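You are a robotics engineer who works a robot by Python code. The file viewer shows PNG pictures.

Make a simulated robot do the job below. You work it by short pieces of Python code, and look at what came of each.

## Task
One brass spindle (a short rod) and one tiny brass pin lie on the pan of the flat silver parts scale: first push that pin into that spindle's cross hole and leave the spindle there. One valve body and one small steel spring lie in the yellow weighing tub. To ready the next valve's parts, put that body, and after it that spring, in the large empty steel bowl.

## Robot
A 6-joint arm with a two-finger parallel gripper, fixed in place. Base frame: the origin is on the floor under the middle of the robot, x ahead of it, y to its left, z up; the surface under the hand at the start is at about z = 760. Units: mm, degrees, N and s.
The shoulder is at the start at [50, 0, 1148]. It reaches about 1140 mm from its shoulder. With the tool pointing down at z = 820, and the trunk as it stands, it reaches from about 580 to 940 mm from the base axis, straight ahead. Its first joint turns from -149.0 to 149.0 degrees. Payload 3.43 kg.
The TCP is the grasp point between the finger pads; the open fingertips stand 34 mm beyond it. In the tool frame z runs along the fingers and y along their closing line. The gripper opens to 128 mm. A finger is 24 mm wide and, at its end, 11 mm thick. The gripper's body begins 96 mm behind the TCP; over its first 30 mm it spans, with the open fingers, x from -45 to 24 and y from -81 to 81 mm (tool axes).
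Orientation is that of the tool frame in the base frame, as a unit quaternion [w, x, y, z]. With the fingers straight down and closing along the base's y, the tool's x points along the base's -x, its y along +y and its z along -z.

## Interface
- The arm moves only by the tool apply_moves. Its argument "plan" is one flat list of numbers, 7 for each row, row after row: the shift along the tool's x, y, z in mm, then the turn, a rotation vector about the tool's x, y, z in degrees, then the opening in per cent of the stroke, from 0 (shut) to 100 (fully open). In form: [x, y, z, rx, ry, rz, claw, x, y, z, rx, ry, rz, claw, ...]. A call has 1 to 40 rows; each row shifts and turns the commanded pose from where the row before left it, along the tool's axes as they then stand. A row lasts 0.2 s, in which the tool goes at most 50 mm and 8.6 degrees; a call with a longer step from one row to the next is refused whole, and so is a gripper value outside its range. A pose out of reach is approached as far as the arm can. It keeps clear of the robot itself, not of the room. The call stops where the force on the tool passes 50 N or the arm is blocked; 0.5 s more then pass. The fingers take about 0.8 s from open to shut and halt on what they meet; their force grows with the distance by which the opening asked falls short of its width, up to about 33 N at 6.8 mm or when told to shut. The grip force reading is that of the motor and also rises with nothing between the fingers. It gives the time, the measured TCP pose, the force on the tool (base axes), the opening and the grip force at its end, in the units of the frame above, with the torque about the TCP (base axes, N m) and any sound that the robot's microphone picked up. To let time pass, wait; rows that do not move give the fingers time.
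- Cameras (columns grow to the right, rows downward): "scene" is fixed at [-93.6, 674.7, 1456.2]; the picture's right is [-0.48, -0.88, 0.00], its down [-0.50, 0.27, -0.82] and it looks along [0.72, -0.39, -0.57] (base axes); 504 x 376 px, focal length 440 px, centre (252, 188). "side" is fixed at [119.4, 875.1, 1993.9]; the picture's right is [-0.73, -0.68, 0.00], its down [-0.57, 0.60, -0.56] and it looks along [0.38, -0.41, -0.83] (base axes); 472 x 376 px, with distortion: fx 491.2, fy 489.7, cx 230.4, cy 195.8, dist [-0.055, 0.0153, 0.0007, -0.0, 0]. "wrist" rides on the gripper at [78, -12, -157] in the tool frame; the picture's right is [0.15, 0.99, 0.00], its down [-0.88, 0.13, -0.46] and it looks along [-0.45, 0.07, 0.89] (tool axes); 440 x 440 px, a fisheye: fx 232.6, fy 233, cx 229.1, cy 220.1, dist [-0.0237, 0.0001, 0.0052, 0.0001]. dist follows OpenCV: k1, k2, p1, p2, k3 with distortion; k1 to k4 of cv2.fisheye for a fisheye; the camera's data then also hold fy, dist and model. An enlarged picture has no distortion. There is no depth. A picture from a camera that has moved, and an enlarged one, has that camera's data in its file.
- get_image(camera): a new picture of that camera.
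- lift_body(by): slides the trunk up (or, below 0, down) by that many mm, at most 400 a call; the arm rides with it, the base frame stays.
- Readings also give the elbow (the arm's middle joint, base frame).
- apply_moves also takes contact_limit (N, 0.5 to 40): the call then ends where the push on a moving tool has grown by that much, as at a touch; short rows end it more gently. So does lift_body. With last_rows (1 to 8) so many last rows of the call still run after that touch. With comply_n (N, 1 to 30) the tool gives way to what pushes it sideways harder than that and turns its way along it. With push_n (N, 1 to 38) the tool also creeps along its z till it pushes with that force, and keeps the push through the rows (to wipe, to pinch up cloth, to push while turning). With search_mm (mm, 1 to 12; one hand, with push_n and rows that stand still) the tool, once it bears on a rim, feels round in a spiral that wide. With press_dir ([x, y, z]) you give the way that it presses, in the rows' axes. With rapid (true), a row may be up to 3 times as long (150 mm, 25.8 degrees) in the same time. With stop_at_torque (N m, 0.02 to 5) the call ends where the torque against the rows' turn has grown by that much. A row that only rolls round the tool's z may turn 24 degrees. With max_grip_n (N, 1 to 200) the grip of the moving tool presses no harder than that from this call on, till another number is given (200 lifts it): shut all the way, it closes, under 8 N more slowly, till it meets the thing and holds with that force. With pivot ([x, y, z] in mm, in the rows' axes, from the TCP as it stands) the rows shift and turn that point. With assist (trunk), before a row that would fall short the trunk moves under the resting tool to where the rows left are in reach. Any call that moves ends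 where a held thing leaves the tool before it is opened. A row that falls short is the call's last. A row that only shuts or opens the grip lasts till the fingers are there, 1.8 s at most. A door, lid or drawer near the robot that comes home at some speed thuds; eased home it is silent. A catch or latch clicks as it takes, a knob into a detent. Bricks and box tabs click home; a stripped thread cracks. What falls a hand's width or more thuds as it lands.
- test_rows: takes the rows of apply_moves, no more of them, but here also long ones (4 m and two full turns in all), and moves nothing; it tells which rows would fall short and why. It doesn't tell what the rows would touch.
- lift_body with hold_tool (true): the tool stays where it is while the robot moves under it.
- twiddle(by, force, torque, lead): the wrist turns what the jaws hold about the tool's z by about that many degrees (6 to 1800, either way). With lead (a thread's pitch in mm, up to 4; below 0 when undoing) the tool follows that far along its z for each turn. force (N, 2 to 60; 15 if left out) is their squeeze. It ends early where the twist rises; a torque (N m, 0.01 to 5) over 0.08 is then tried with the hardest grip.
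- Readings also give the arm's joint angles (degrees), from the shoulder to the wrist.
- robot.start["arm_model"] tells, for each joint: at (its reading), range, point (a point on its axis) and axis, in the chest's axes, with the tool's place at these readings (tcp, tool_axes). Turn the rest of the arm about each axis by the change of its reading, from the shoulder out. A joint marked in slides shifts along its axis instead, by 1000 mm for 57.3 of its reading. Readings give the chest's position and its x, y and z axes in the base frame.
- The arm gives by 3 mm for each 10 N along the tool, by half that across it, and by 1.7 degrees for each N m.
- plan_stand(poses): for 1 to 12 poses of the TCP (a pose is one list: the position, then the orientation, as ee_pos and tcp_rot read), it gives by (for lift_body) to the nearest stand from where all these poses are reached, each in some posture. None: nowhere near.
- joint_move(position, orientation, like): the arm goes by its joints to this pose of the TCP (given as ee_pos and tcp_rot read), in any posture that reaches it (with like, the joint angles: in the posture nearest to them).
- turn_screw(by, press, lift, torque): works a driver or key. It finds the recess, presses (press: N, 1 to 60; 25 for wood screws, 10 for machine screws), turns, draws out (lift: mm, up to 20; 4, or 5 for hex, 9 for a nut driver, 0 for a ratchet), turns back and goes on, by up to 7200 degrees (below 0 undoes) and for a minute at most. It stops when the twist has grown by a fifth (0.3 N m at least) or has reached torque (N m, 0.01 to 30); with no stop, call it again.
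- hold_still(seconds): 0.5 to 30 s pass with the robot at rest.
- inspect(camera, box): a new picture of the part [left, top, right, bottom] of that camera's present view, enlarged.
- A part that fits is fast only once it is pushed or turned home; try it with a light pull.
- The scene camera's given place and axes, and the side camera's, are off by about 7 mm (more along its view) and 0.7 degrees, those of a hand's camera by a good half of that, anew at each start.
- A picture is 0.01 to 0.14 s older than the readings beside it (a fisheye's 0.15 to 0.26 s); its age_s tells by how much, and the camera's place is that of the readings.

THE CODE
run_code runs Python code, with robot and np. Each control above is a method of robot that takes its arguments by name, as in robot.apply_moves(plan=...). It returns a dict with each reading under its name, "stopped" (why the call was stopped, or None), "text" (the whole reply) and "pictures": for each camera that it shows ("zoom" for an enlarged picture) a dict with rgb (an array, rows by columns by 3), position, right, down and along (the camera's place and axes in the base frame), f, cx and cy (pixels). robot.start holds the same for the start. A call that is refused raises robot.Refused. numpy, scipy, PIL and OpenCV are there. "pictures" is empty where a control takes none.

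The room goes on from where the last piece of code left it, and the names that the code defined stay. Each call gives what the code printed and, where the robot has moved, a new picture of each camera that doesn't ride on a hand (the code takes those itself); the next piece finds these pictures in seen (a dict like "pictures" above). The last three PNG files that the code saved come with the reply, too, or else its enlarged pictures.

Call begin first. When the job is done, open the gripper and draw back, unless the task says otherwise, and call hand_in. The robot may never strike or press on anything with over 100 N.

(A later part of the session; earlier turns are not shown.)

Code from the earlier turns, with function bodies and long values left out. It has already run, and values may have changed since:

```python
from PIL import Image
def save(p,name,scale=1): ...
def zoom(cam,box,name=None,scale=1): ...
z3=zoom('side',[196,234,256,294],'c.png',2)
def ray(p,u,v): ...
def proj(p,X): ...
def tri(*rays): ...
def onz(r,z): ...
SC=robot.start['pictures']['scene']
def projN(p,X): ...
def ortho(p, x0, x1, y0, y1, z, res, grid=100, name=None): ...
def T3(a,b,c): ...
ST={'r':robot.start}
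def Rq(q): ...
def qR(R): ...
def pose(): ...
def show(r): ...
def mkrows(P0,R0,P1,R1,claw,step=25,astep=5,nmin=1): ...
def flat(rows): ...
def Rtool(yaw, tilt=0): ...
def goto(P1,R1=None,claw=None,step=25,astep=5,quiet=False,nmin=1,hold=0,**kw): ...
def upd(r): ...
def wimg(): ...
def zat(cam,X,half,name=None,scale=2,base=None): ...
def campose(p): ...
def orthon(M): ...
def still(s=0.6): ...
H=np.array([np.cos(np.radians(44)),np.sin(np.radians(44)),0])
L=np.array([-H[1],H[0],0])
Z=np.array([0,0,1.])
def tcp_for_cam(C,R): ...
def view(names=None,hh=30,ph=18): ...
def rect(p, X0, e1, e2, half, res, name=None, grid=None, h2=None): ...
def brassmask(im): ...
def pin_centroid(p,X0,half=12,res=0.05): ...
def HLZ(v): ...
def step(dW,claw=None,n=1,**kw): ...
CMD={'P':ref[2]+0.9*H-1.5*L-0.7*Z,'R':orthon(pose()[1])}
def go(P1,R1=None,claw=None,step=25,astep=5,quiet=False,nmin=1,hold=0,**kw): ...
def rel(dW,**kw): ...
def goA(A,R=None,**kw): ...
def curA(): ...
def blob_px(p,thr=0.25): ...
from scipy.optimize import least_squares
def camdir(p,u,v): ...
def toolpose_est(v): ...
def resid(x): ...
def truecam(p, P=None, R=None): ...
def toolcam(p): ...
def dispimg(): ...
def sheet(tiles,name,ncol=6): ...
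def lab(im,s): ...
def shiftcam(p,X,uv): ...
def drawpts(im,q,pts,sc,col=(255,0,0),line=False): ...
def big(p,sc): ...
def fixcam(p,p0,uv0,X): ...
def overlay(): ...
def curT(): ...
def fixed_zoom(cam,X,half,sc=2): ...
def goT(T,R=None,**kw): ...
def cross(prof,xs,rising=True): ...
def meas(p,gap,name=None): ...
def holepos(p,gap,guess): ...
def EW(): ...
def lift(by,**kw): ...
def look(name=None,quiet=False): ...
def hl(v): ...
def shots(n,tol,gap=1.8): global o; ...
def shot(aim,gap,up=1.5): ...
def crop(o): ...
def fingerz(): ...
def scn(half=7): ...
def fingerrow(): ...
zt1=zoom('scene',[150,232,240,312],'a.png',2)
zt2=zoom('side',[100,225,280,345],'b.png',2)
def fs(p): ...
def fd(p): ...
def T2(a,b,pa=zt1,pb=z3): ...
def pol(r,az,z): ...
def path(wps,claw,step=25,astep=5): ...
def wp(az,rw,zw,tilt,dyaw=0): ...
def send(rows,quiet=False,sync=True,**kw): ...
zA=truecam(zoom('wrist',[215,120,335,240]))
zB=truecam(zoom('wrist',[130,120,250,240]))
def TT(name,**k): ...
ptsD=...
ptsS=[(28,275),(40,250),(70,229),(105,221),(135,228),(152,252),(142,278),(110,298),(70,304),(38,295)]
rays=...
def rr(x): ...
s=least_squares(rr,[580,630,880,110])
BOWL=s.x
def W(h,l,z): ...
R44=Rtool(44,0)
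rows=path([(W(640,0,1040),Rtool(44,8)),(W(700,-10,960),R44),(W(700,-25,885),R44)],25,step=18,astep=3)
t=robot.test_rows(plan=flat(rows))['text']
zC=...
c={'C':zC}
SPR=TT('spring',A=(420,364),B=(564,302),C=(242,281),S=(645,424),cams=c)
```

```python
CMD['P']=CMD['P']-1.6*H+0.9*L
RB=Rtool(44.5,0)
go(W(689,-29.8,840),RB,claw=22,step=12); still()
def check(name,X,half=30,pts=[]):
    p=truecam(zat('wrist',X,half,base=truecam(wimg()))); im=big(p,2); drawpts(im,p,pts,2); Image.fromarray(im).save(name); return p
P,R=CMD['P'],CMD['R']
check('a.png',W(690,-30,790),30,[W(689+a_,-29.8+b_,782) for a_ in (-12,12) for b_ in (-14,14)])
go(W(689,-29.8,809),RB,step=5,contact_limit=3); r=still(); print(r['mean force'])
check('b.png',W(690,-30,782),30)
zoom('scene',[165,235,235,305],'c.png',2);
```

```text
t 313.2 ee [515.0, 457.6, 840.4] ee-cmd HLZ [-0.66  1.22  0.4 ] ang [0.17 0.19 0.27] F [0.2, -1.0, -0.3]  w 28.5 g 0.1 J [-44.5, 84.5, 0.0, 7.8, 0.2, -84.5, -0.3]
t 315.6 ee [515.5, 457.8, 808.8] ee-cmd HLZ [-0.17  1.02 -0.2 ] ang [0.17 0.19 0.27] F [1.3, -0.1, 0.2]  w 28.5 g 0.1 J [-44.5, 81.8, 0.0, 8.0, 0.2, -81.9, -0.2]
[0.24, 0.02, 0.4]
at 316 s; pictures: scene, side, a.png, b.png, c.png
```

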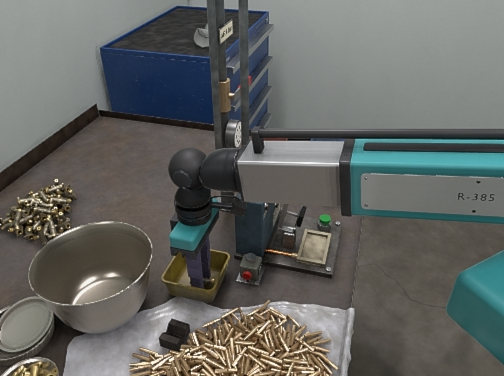

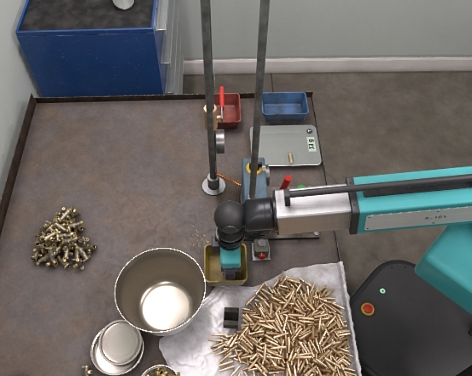

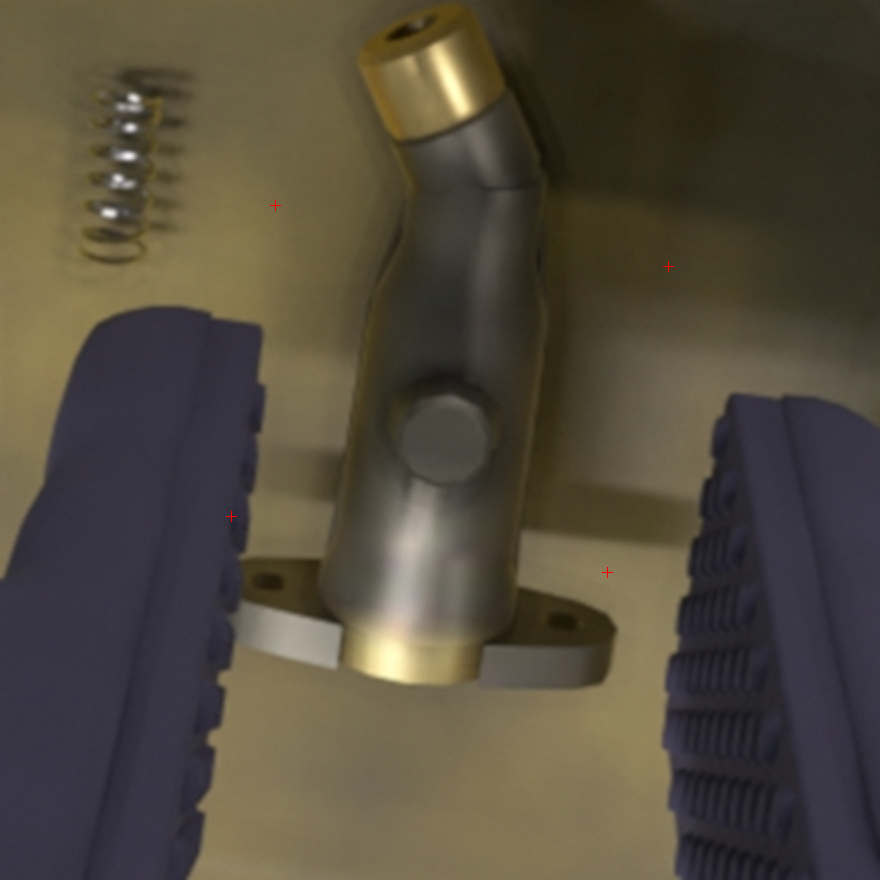

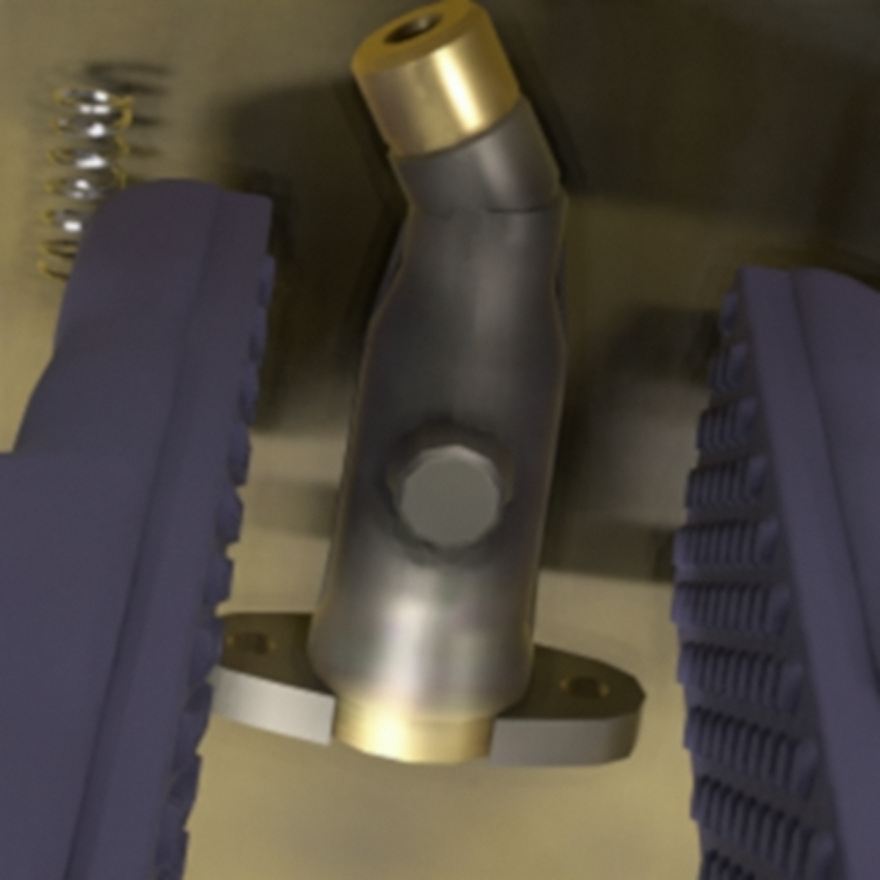

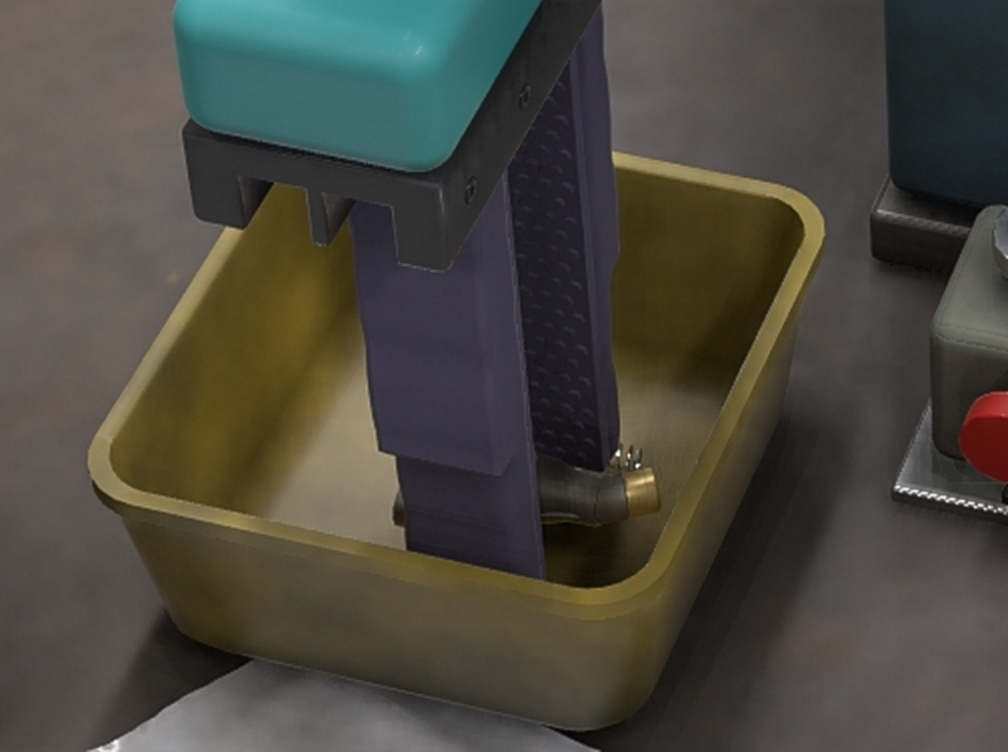

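```python
rel(-1.1*L,nmin=2)
r=send([[0,0,0,0,0,0,0]]*4,max_grip_n=25); r=still(); show(r)
rel(12*Z,step=3); r=still(); print(r['mean force'])
check('a.png',W(690,-30,794),30)
go(W(695,-25,900),RB,step=12); r=still(); show(r); print(r['mean force'])
check('b.png',CMD['P']-27*Z,30)
zoom('scene',[150,215,240,305],'c.png',2);
```

```text
t 316.8 ee [516.4, 457.7, 809.1] ee-cmd HLZ [0.41 1.42 0.1 ] ang [0.17 0.19 0.27] F [-0.6, 0.0, -0.2]  w 28.5 g 0.0 J [-44.4, 81.8, 0.0, 8.0, 0.2, -81.8, -0.3]
t 318.6 ee [515.1, 457.1, 809.5] ee-cmd HLZ [-0.94  1.89  0.5 ] ang [0.17 0.19 0.27] F [0.5, -0.1, 0.7] [-0.01, 0.15, 0.23] w 12.6 g 23.1 J [-44.4, 81.9, 0.0, 8.0, 0.2, -81.9, -0.3]
t 319.2 pos [515.1, 457.1, 809.5] q [-0.001, -0.381, 0.925, 0.002] F [1.0, 0.4, 0.6] w 12.6 g 23.8 J [-44.4, 81.9, 0.0, 8.0, 0.2, -81.9, -0.3] stopped None
t 320.3 ee [515.1, 457.5, 821.4] ee-cmd HLZ [-0.66  2.18  0.4 ] ang [0.17 0.19 0.27] F [-0.7, -0.3, -0.1]  w 12.6 g 23.7 J [-44.5, 82.9, 0.0, 7.9, 0.2, -82.9, -0.2]
[0.01, -0.1, -0.23]
t 322.7 ee [517.3, 464.7, 902.6] ee-cmd HLZ [-0.08 -0.07  2.6 ] ang [0.17 0.19 0.27] F [-0.5, -0.3, -0.7]  w 12.6 g 23.5 J [-44.9, 89.9, 0.0, 8.0, 0.2, -89.8, 0.2]
t 323.3 pos [517.3, 464.6, 902.1] q [-0.001, -0.381, 0.925, 0.002] F [0.6, 0.3, -0.4] w 12.6 g 23.7 J [-44.9, 89.8, 0.0, 8.0, 0.2, -89.8, 0.2] stopped None
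[-0.36, 0.21, -0.28]
at 323 s; pictures: scene, side, a.png, b.png, c.png
```

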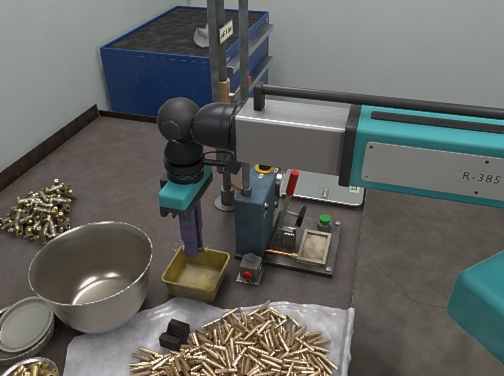

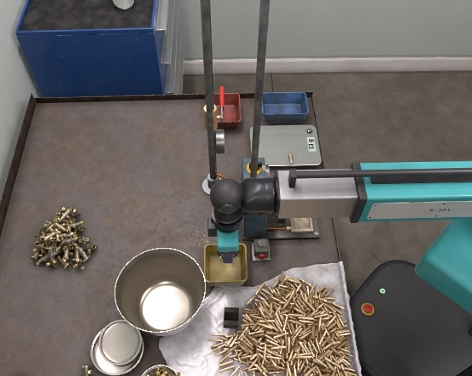

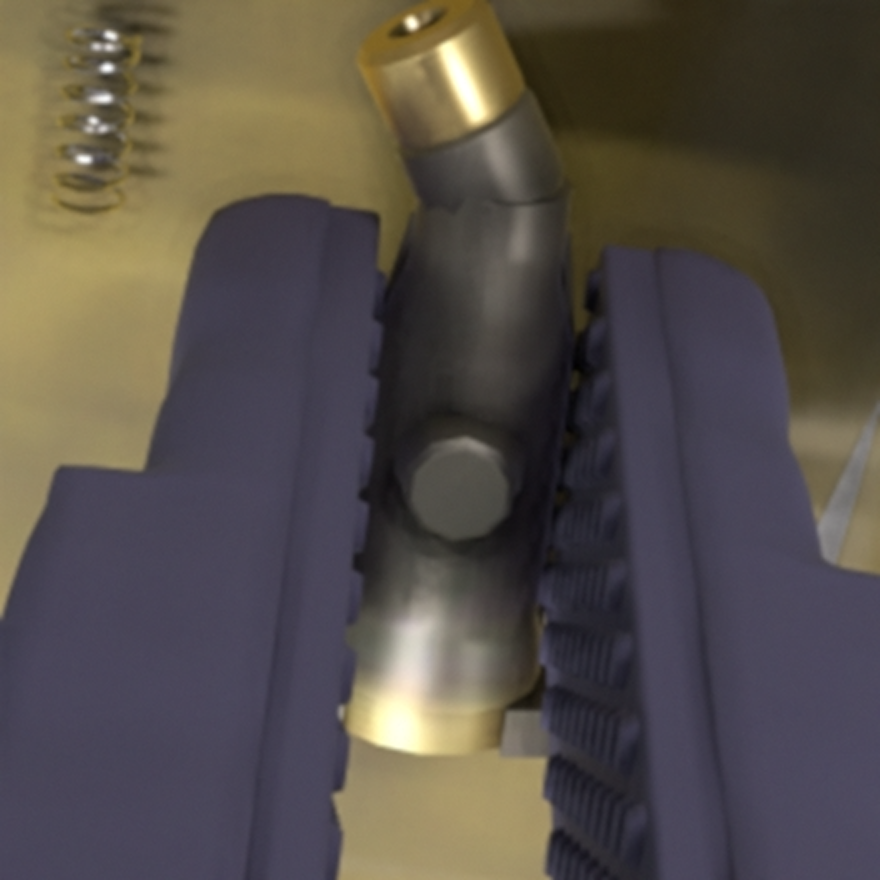

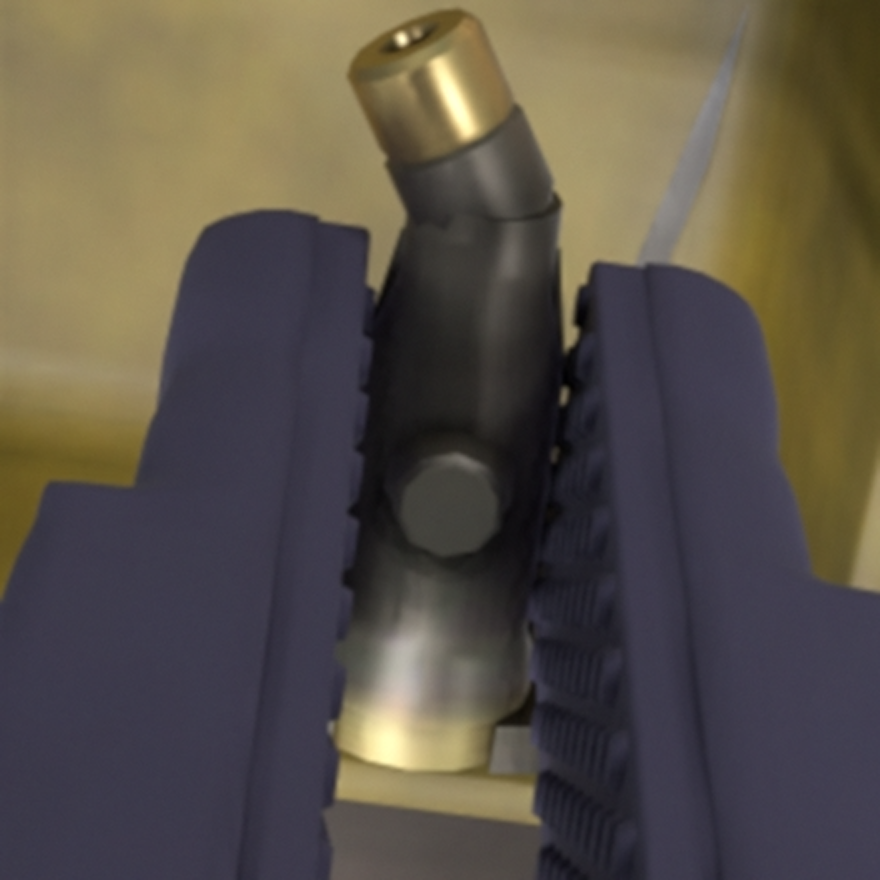

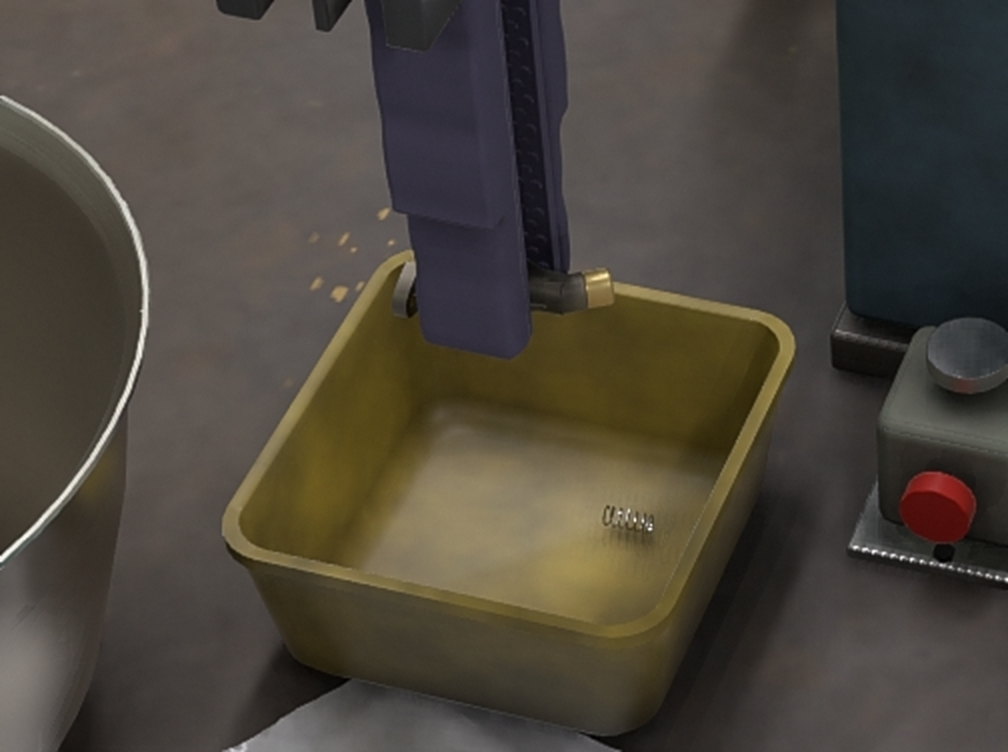

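```python
rows=path([(W(700,-15,975),RB),(W(861,84,975),RB)],0,step=18,astep=3)
t=robot.test_rows(plan=flat(rows+mkrows(W(861,84,975),RB,W(861,84,805),RB,0)))['text']; print(len(rows),t)
if t.startswith('every'):
    send(rows); still()
    w=wimg(); q=truecam(w); im=big(w,2)
    drawpts(im,q,[np.array([BOWL[0]+BOWL[3]*np.cos(a_),BOWL[1]+BOWL[3]*np.sin(a_),BOWL[2]]) for a_ in np.arange(0,6.28,0.2)]+[W(861,84,762)],2)
    Image.fromarray(im).save('w.png')
```

```text
16 every row is in reach
t 327.0 ee [559.3, 658.8, 975.3] ee-cmd HLZ [-1.03  1.38  0.3 ] ang [0.17 0.19 0.27] F [-1.2, -0.4, -0.2]  w 12.6 g 23.5 J [-52.3, 95.0, 0.0, 18.1, 0.2, -94.9, 7.6]
at 328 s; pictures: scene, side, w.png
```

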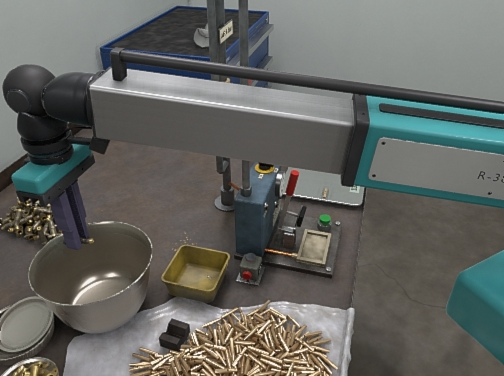

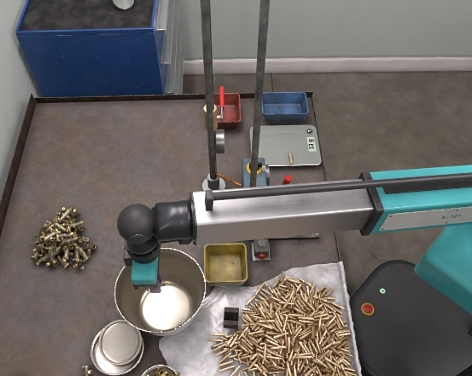

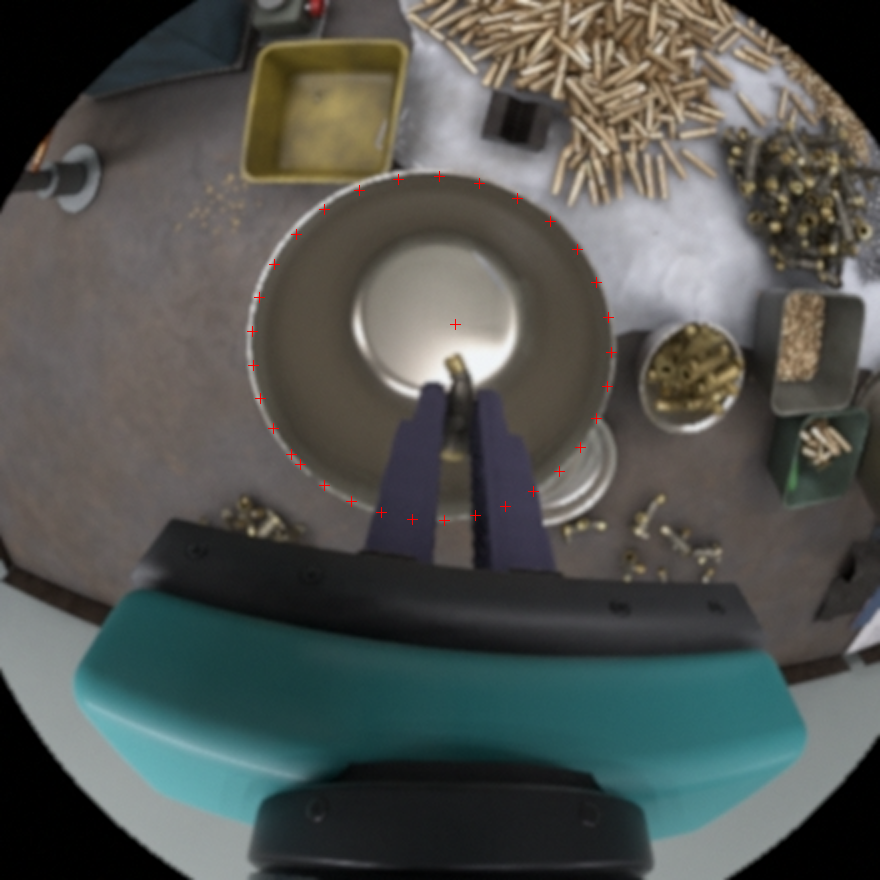

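```python
go(W(861,84,835),RB,step=15)
go(W(861,84,816),RB,step=3,contact_limit=2.5)
f0=np.array(still(1.5)['mean force']); print(f0)
if not ST['bad']:
  for k in range(18):
    rel(-1.0*Z,quiet=True,nmin=2); r=still(0.8); f=np.array(r['mean force'])-f0
    print('%.1f'%CMD['P'][2],r['ee_pos'],f)
    if f[2]>0.9: break
check('a.png',CMD['P']-27*Z,40);
```

```text
t 329.9 ee [557.3, 660.1, 834.0] ee-cmd HLZ [-1.57  3.7  -1.  ] ang [0.17 0.19 0.27] F [-0.4, 0.2, -0.1]  w 12.6 g 23.3 J [-52.4, 85.3, 0.0, 18.1, 0.2, -85.3, 7.7]
t 331.6 ee [558.9, 661.6, 817.0] ee-cmd HLZ [0.62 3.67 1.  ] ang [0.17 0.19 0.27] F [-0.3, -0.6, -0.3]  w 12.6 g 23.4 J [-52.3, 84.1, 0.0, 18.2, 0.2, -84.1, 7.6]
[-0.02  0.01 -0.49]
815.0 [558.3, 660.4, 817.0] [ 0.07 -0.14  0.04]
814.0 [558.3, 659.7, 814.2] [-0.09  0.11 -0.14]
813.0 [558.0, 660.8, 812.6] [ 0.08  0.14 -0.11]
812.0 [558.0, 660.7, 812.7] [-0.1  -0.23  0.4 ]
811.0 [557.9, 659.6, 810.7] [ 0.23 -0.05 -0.08]
810.0 [558.9, 659.7, 810.3] [ 0.08 -0.25  0.04]
809.0 [558.8, 659.8, 809.9] [-0.12 -0.02  0.2 ]
808.0 [559.3, 659.4, 809.7] [0.37 0.1  3.02]
at 344 s; pictures: scene, side, a.png
```

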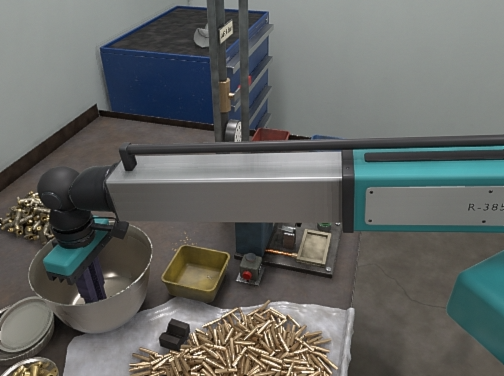

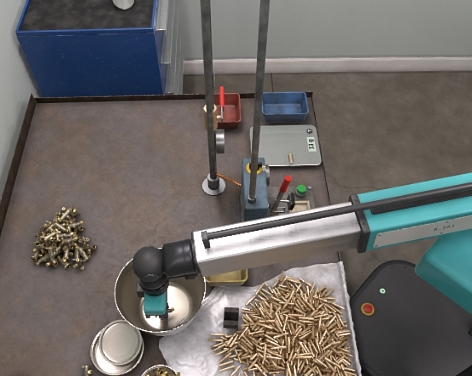

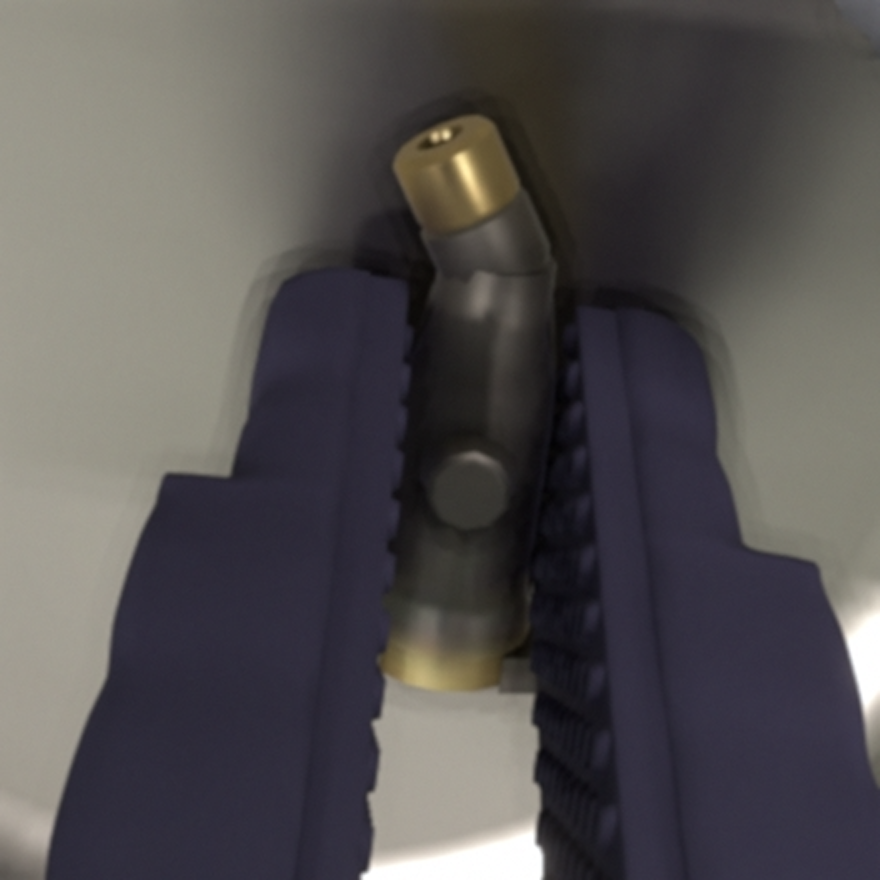

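```python
rel(0.9*Z,nmin=2,quiet=True); print(still()['mean force'])
send([[0,0,0,0,0,0,c_] for c_ in (14,18,22,26,26)]); still()
rel(30*Z,step=6); go(W(861,84,965),RB,step=15); still()
check('a.png',W(861,80,770),45)
CMD['P']=CMD['P']+1.5*L
go(W(705,-15,965),RB,claw=14,step=18)
go(W(692,-38,870),RB,step=15); still()
zD=check('b.png',SPR,18)
w=wimg(); save(w,'w.png',2); wq=truecam(w)
```

```text
[0.14, 0.26, 0.73]
t 347.4 ee [558.5, 659.9, 808.3] ee-cmd HLZ [-0.84  2.73 -0.6 ] ang [0.11 0.04 0.27] F [0.4, -0.2, 0.0] [0.03, -0.1, 0.29] w 33.9 g 0.1 J [-52.4, 83.6, 0.0, 18.2, 0.1, -83.6, 7.7]
t 349.4 ee [559.8, 660.8, 839.9] ee-cmd HLZ [0.72 2.47 1.  ] ang [0.11 0.04 0.27] F [-0.3, -0.1, -0.1]  w 33.9 g 0.0 J [-52.4, 85.7, 0.0, 18.1, 0.1, -85.6, 7.7]
t 351.6 ee [557.9, 659.6, 965.9] ee-cmd HLZ [-1.48  2.93  0.9 ] ang [0.11 0.04 0.27] F [-0.3, -0.1, 0.1]  w 33.9 g 0.1 J [-52.3, 94.3, 0.0, 18.1, 0.1, -94.3, 7.6]
t 354.8 ee [516.1, 477.7, 964.2] ee-cmd HLZ [-1.91  0.12 -0.8 ] ang [0.21 0.09 0.32] F [-0.8, 0.8, 0.4]  w 17.7 g 0.1 J [-45.7, 95.4, 0.0, 8.6, 0.2, -95.3, 0.9]
t 356.6 ee [522.5, 451.8, 869.9] ee-cmd HLZ [-2.3   0.04 -0.1 ] ang [0.17 0.19 0.27] F [-0.2, 0.7, 0.4]  w 17.7 g 0.1 J [-43.7, 87.1, 0.0, 7.8, 0.2, -87.1, -1.1]
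at 357 s; pictures: scene, side, a.png, b.png, w.png
```

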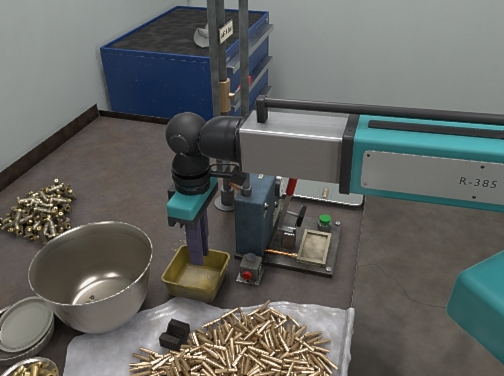

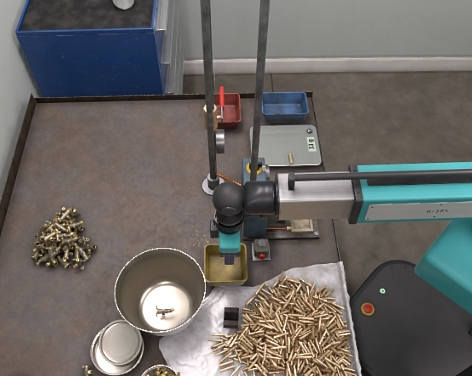

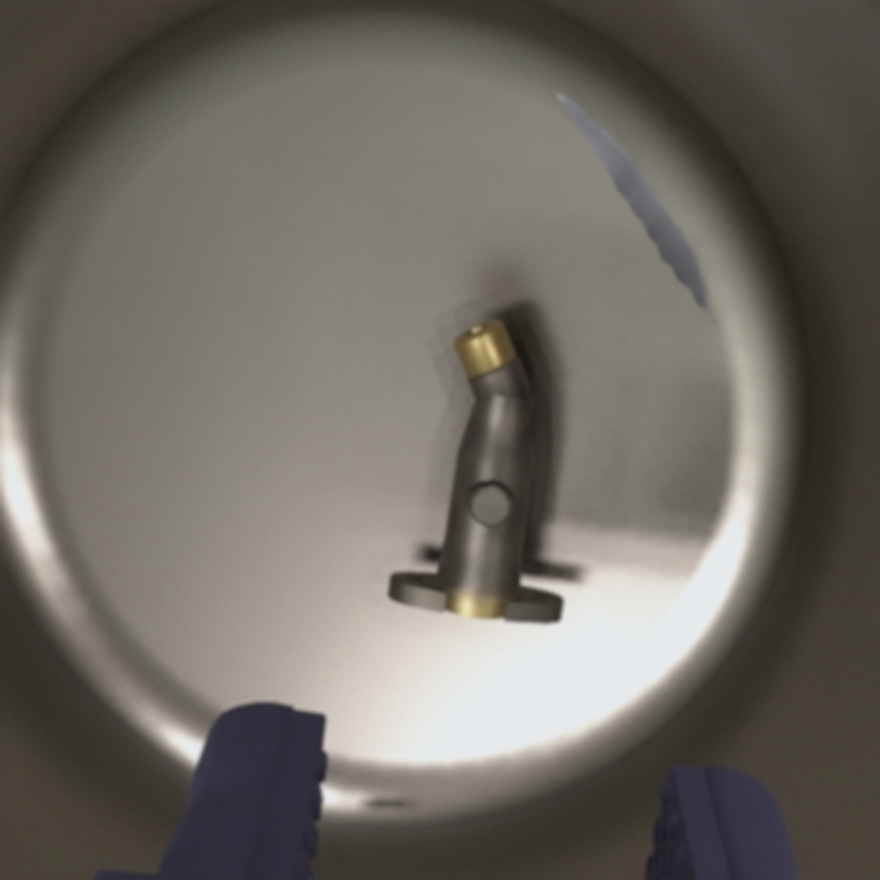

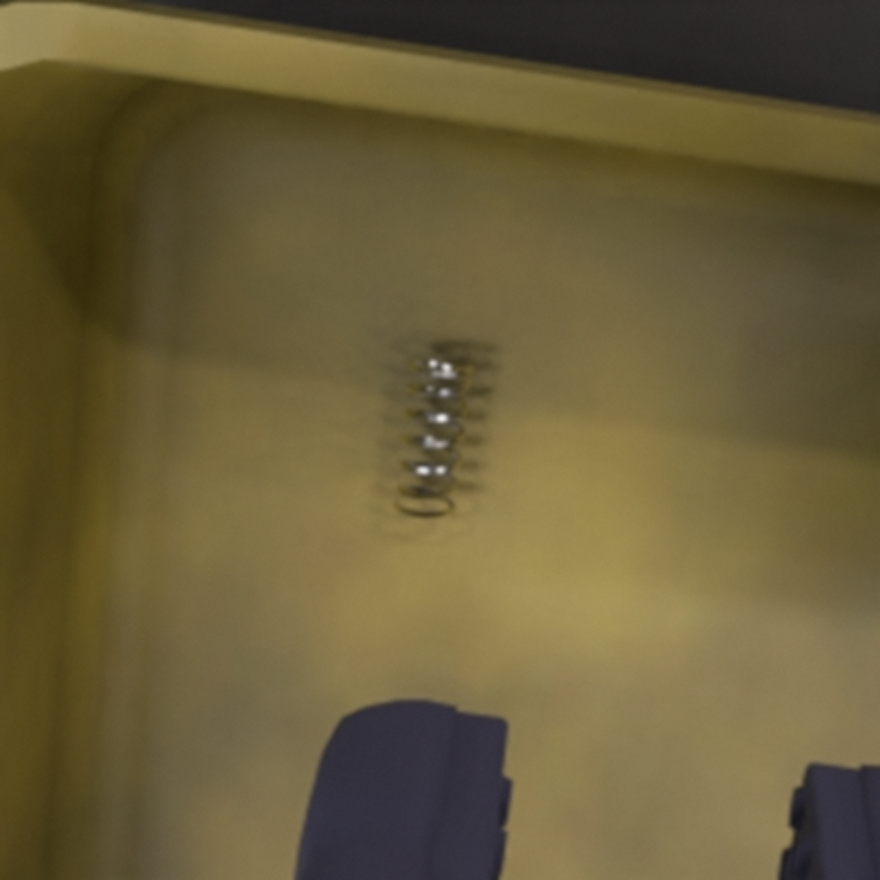

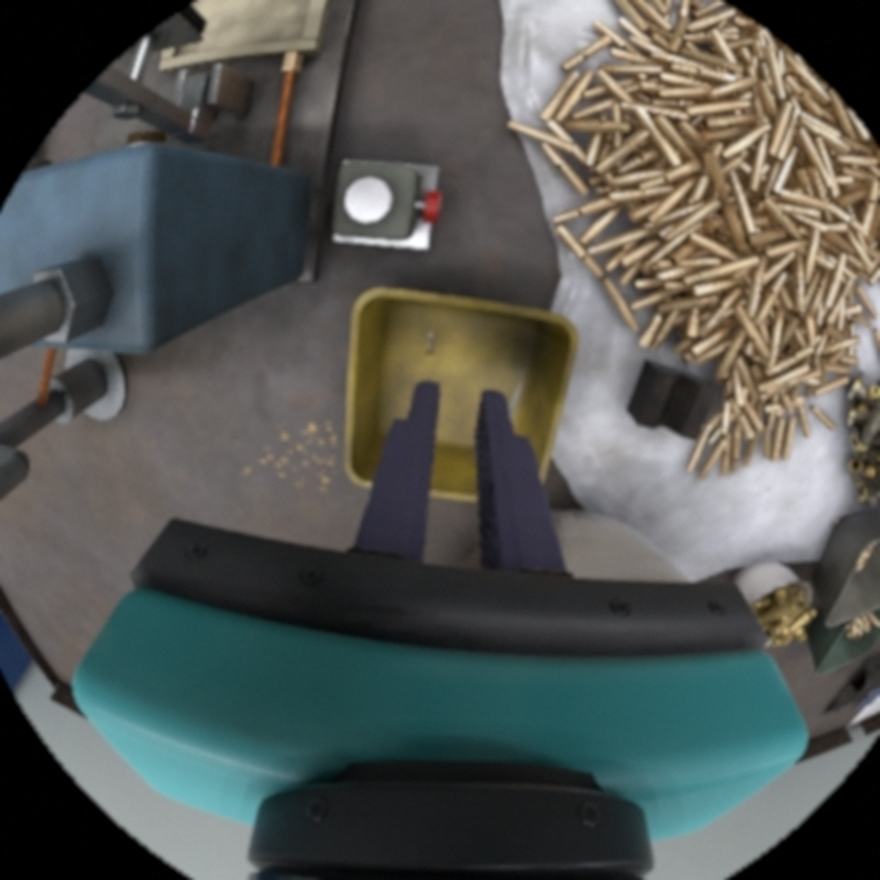

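```python
c={'C':zC,'E':zD,'Wq':wq}
SPR=TT('spring',A=(420,364),B=(564,302),C=(242,281),E=(435,436),cams=c)
TT('box corner',A=(196,530),B=(166,378),Wq=(154,349),cams=c)
print(HLZ(onz(ray(zD,435/2,436/2),766.5)))
CMD['P']=CMD['P']-2.0*H
RS=Rtool(51,0)
go(W(684,-54.8,850),RS,claw=11,step=8,astep=2)
go(W(684,-54.8,814),RS,step=5,contact_limit=3); still()
P,R=pose()
zE=check('a.png',SPR,22,[W(681.3,-54.8,766.5)]+[np.r_[(P+R@np.array([a_,b_,34]))[:2],766.5] for a_ in (-12,12) for b_ in (-7,7)])
zoom('side',[195,170,295,290],'b.png',2); w=wimg(); save(w,'w.png',2)
```

```text
spring [527.65 433.12 769.74] HLZ [680.43 -54.97 769.74] [0.7  1.31 0.73 0.87]
box corner [558.84 353.8  923.67] HLZ [ 647.77 -133.7   923.67] [1.12 0.21 1.33]
[680.57 -55.49 766.5 ]
t 358.5 ee [530.9, 437.2, 851.9] ee-cmd HLZ [1.6 0.5 1.9] ang [0.11 0.31 0.34] F [0.2, -0.5, -1.1]  w 13.7 g 0.1 J [-42.2, 85.4, 0.0, 7.5, 0.3, -85.4, -9.2]
t 360.4 ee [530.8, 437.5, 814.4] ee-cmd HLZ [1.74 0.79 0.4 ] ang [0.05 0.15 0.34] F [1.1, -0.3, 0.0]  w 13.7 g 0.1 J [-42.2, 82.2, 0.0, 7.8, 0.2, -82.3, -9.1]
at 361 s; pictures: scene, side, a.png, b.png, w.png
```

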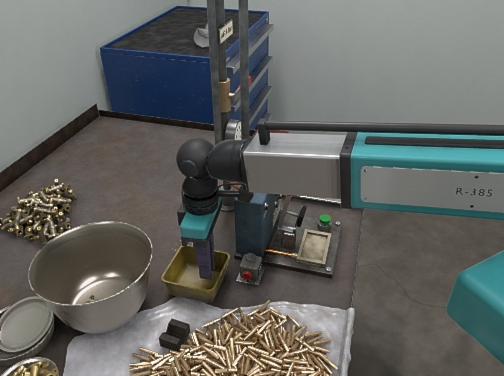

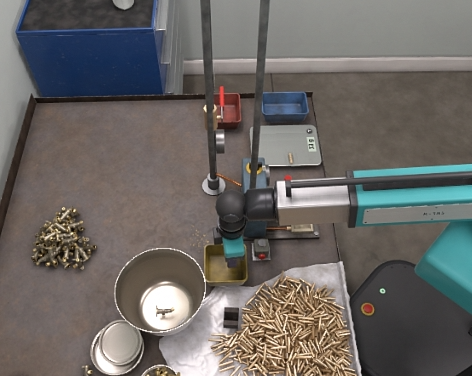

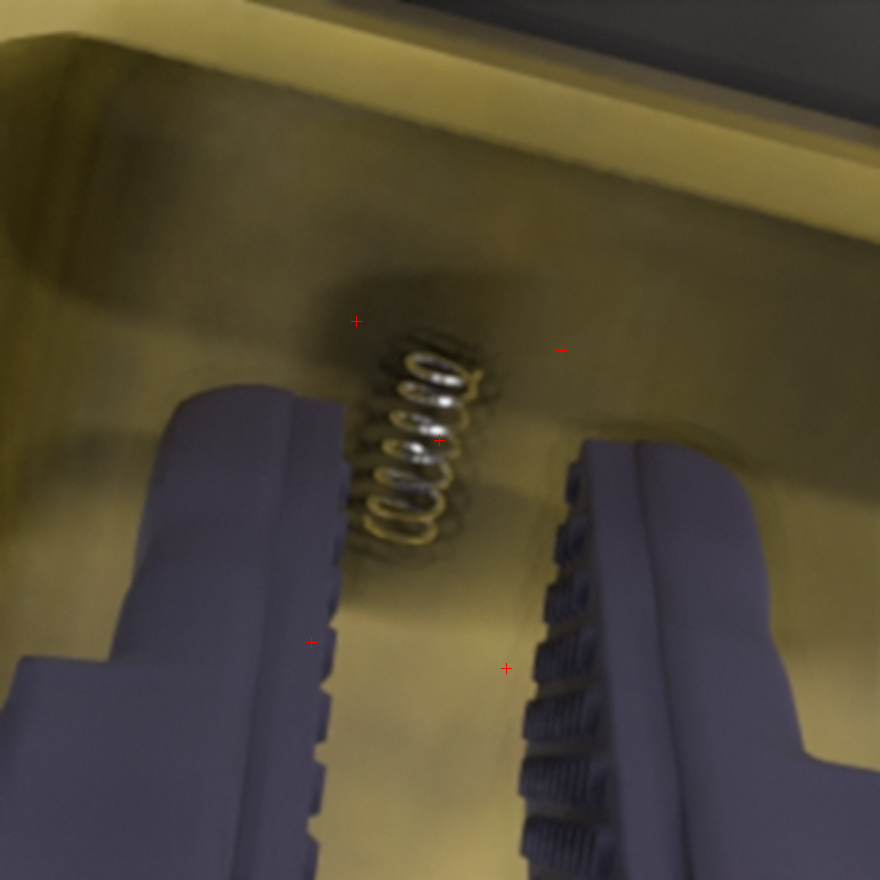

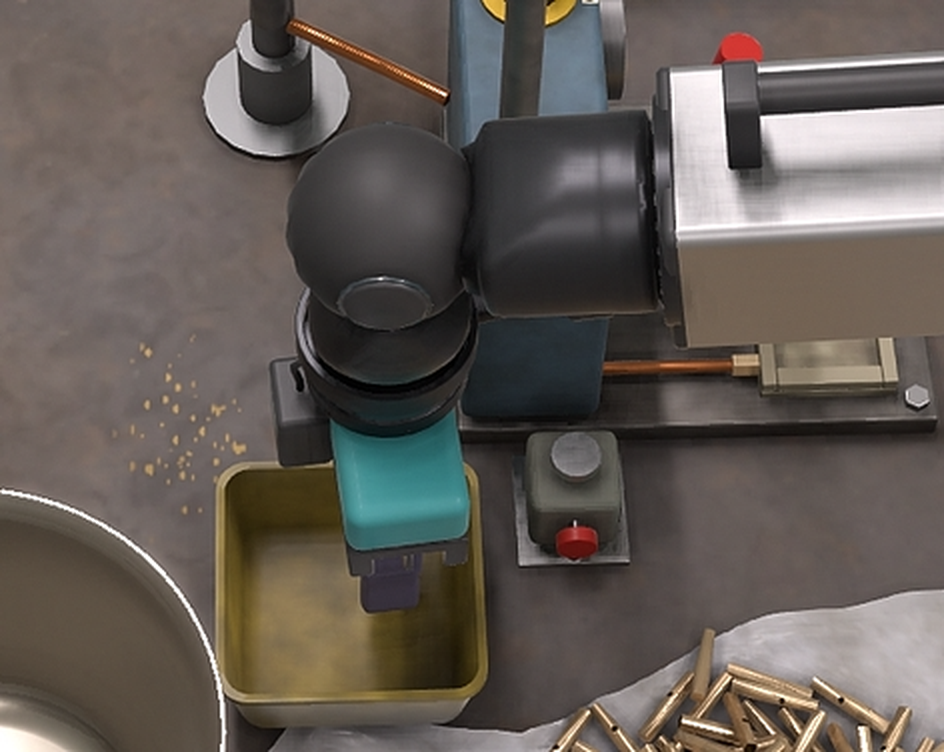

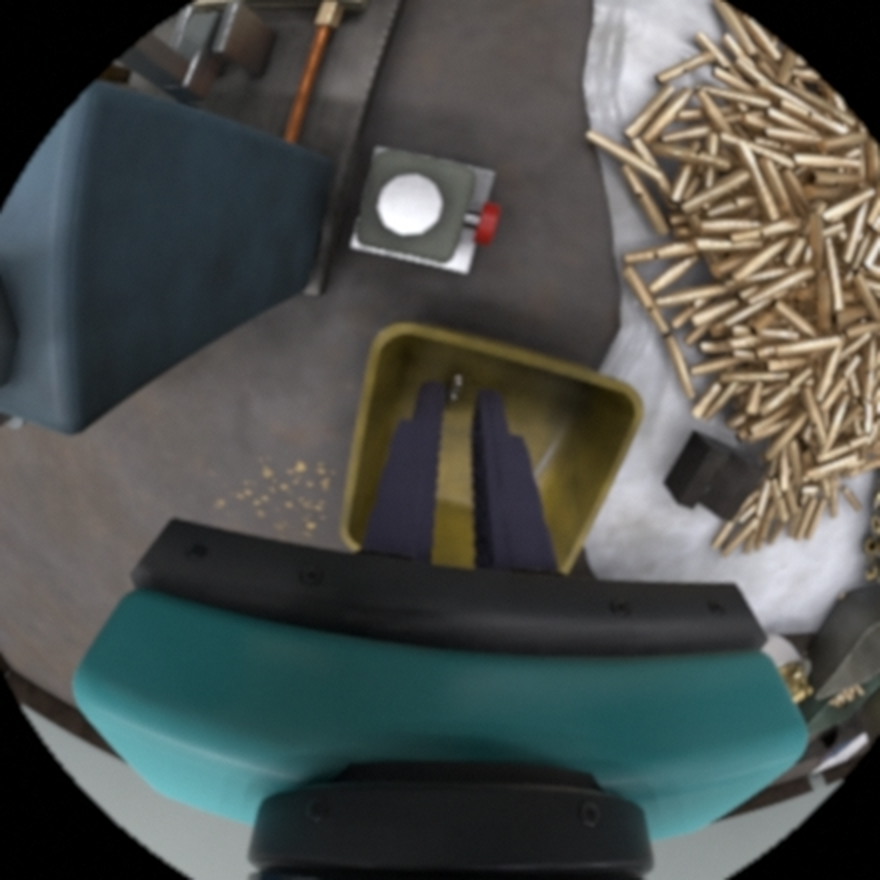

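```python
rel(-1.2*L-1.0*H-4*Z,nmin=3)
A_=CMD['P'].copy(); A_[2]=803; go(A_,step=2,contact_limit=2.5)
f0=np.array(still(1.5)['mean force']); print(f0)
if not ST['bad']:
  for k in range(12):
    rel(-0.9*Z,quiet=True,nmin=2); r=still(0.8); f=np.array(r['mean force'])-f0
    print('%.1f'%CMD['P'][2],r['ee_pos'],f)
    if f[2]>0.9: break
check('a.png',SPR,22);
```

```text
t 362.0 ee [531.7, 434.3, 810.0] ee-cmd HLZ [ 1.16 -0.94  0.  ] ang [0.05 0.15 0.34] F [-0.1, -0.5, -0.5]  w 13.7 g 0.1 J [-42.1, 81.9, 0.0, 7.8, 0.2, -81.9, -9.2]
t 363.1 ee [530.0, 436.0, 803.6] ee-cmd HLZ [1.12 1.46 0.6 ] ang [0.05 0.15 0.34] F [-0.2, 0.8, 0.0]  w 13.7 g 0.1 J [-42.1, 81.3, 0.0, 7.8, 0.2, -81.3, -9.2]
[-0.1   0.06  0.12]
802.1 [530.6, 436.1, 802.7] [ 0.23 -0.1   0.03]
801.2 [530.6, 436.1, 802.7] [-0.14 -0.09 -0.39]
800.3 [530.6, 435.9, 802.1] [ 0.16 -0.34 -0.21]
799.4 [530.8, 435.8, 800.6] [-0.03 -0.16 -0.35]
798.5 [530.5, 435.8, 799.8] [-0.04 -0.25 -0.26]
797.6 [530.7, 435.3, 798.5] [ 0.16 -0.02  0.09]
796.7 [530.4, 435.5, 797.9] [ 0.25 -0.06  0.74]
795.8 [530.4, 435.5, 797.8] [ 0.5  -0.22  2.72]
at 375 s; pictures: scene, side, a.png
```

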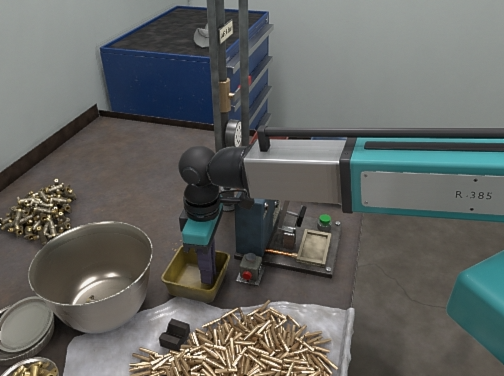

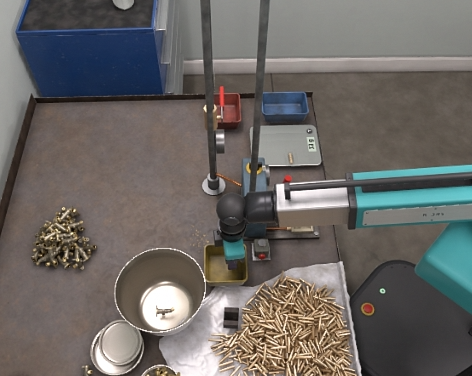

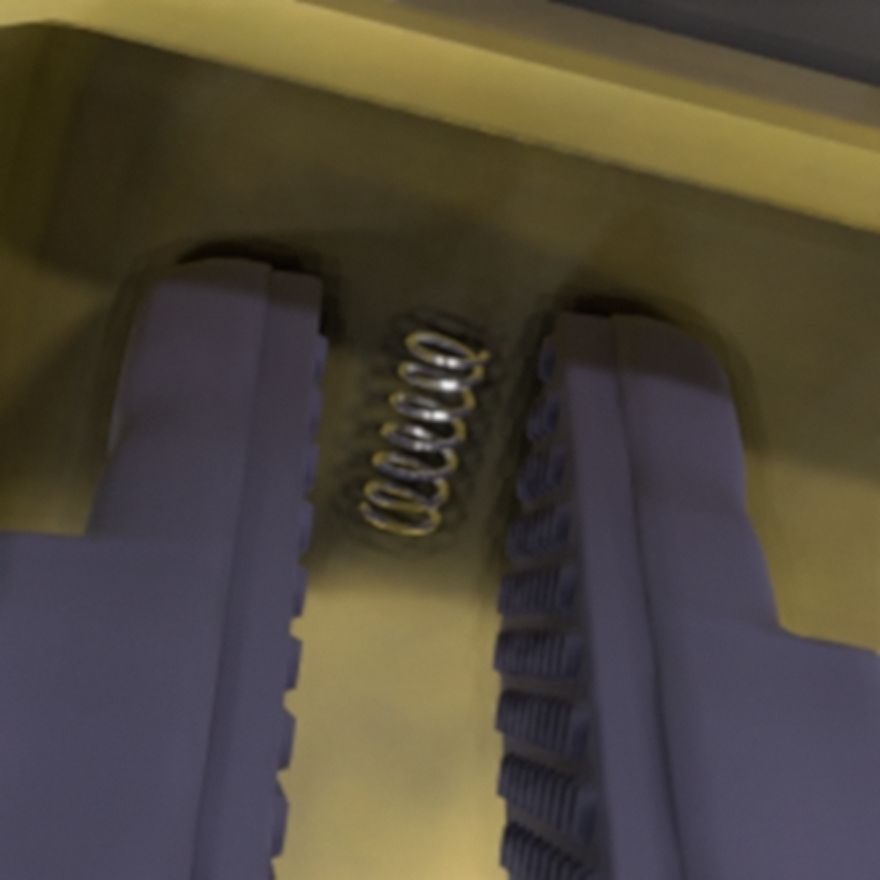

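```python
rel(1.6*Z,nmin=2); print(still()['mean force'])
r=send([[0,0,0,0,0,0,0]]*4,max_grip_n=8); r=still(); show(r)
check('a.png',SPR,22)
rel(15*Z,step=3); still()
go(W(692,-42,880),RS,step=10); r=still(); show(r)
check('b.png',CMD['P']-31*Z,22)
zoom('scene',[150,215,240,305],'c.png',2);
```

```text
t 375.8 ee [530.4, 435.5, 797.9] ee-cmd HLZ [1.06 0.83 0.5 ] ang [0.16 0.2  0.34] F [0.2, -0.1, 0.3]  w 13.7 g 0.1 J [-42.0, 80.8, 0.0, 7.9, 0.3, -80.8, -9.3]
[-0.21, -0.1, 0.25]
t 378.2 ee [530.0, 435.7, 798.1] ee-cmd HLZ [0.91 1.25 0.7 ] ang [0.05 0.15 0.34] F [0.2, -0.3, 0.3] [0.05, -0.1, 0.5] w 4.8 g 8.5 J [-42.1, 80.9, 0.0, 7.8, 0.2, -80.9, -9.2]
t 378.8 pos [530.0, 435.7, 798.1] q [-0.001, -0.433, 0.901, 0.001] F [-0.4, -1.1, -0.3] w 4.8 g 8.7 J [-42.1, 80.9, 0.0, 7.8, 0.2, -80.9, -9.2] stopped None
t 380.2 ee [531.4, 435.5, 813.1] ee-cmd HLZ [1.78 0.13 0.7 ] ang [0.1  0.05 0.34] F [0.2, 0.7, -0.2]  w 4.8 g 8.4 J [-42.1, 82.2, 0.0, 7.7, 0.2, -82.2, -9.2]
t 382.6 ee [527.4, 452.5, 881.1] ee-cmd HLZ [1.71 1.14 1.1 ] ang [0.05 0.15 0.34] F [-0.1, -0.5, 0.4]  w 4.8 g 8.0 J [-43.4, 88.1, 0.0, 7.9, 0.2, -88.1, -7.9]
t 383.2 pos [527.6, 452.2, 880.7] q [-0.001, -0.433, 0.901, 0.001] F [-0.3, -0.3, -0.2] w 4.8 g 8.0 J [-43.3, 88.1, 0.0, 7.9, 0.2, -88.1, -7.9] stopped None
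at 383 s; pictures: scene, side, a.png, b.png, c.png
```

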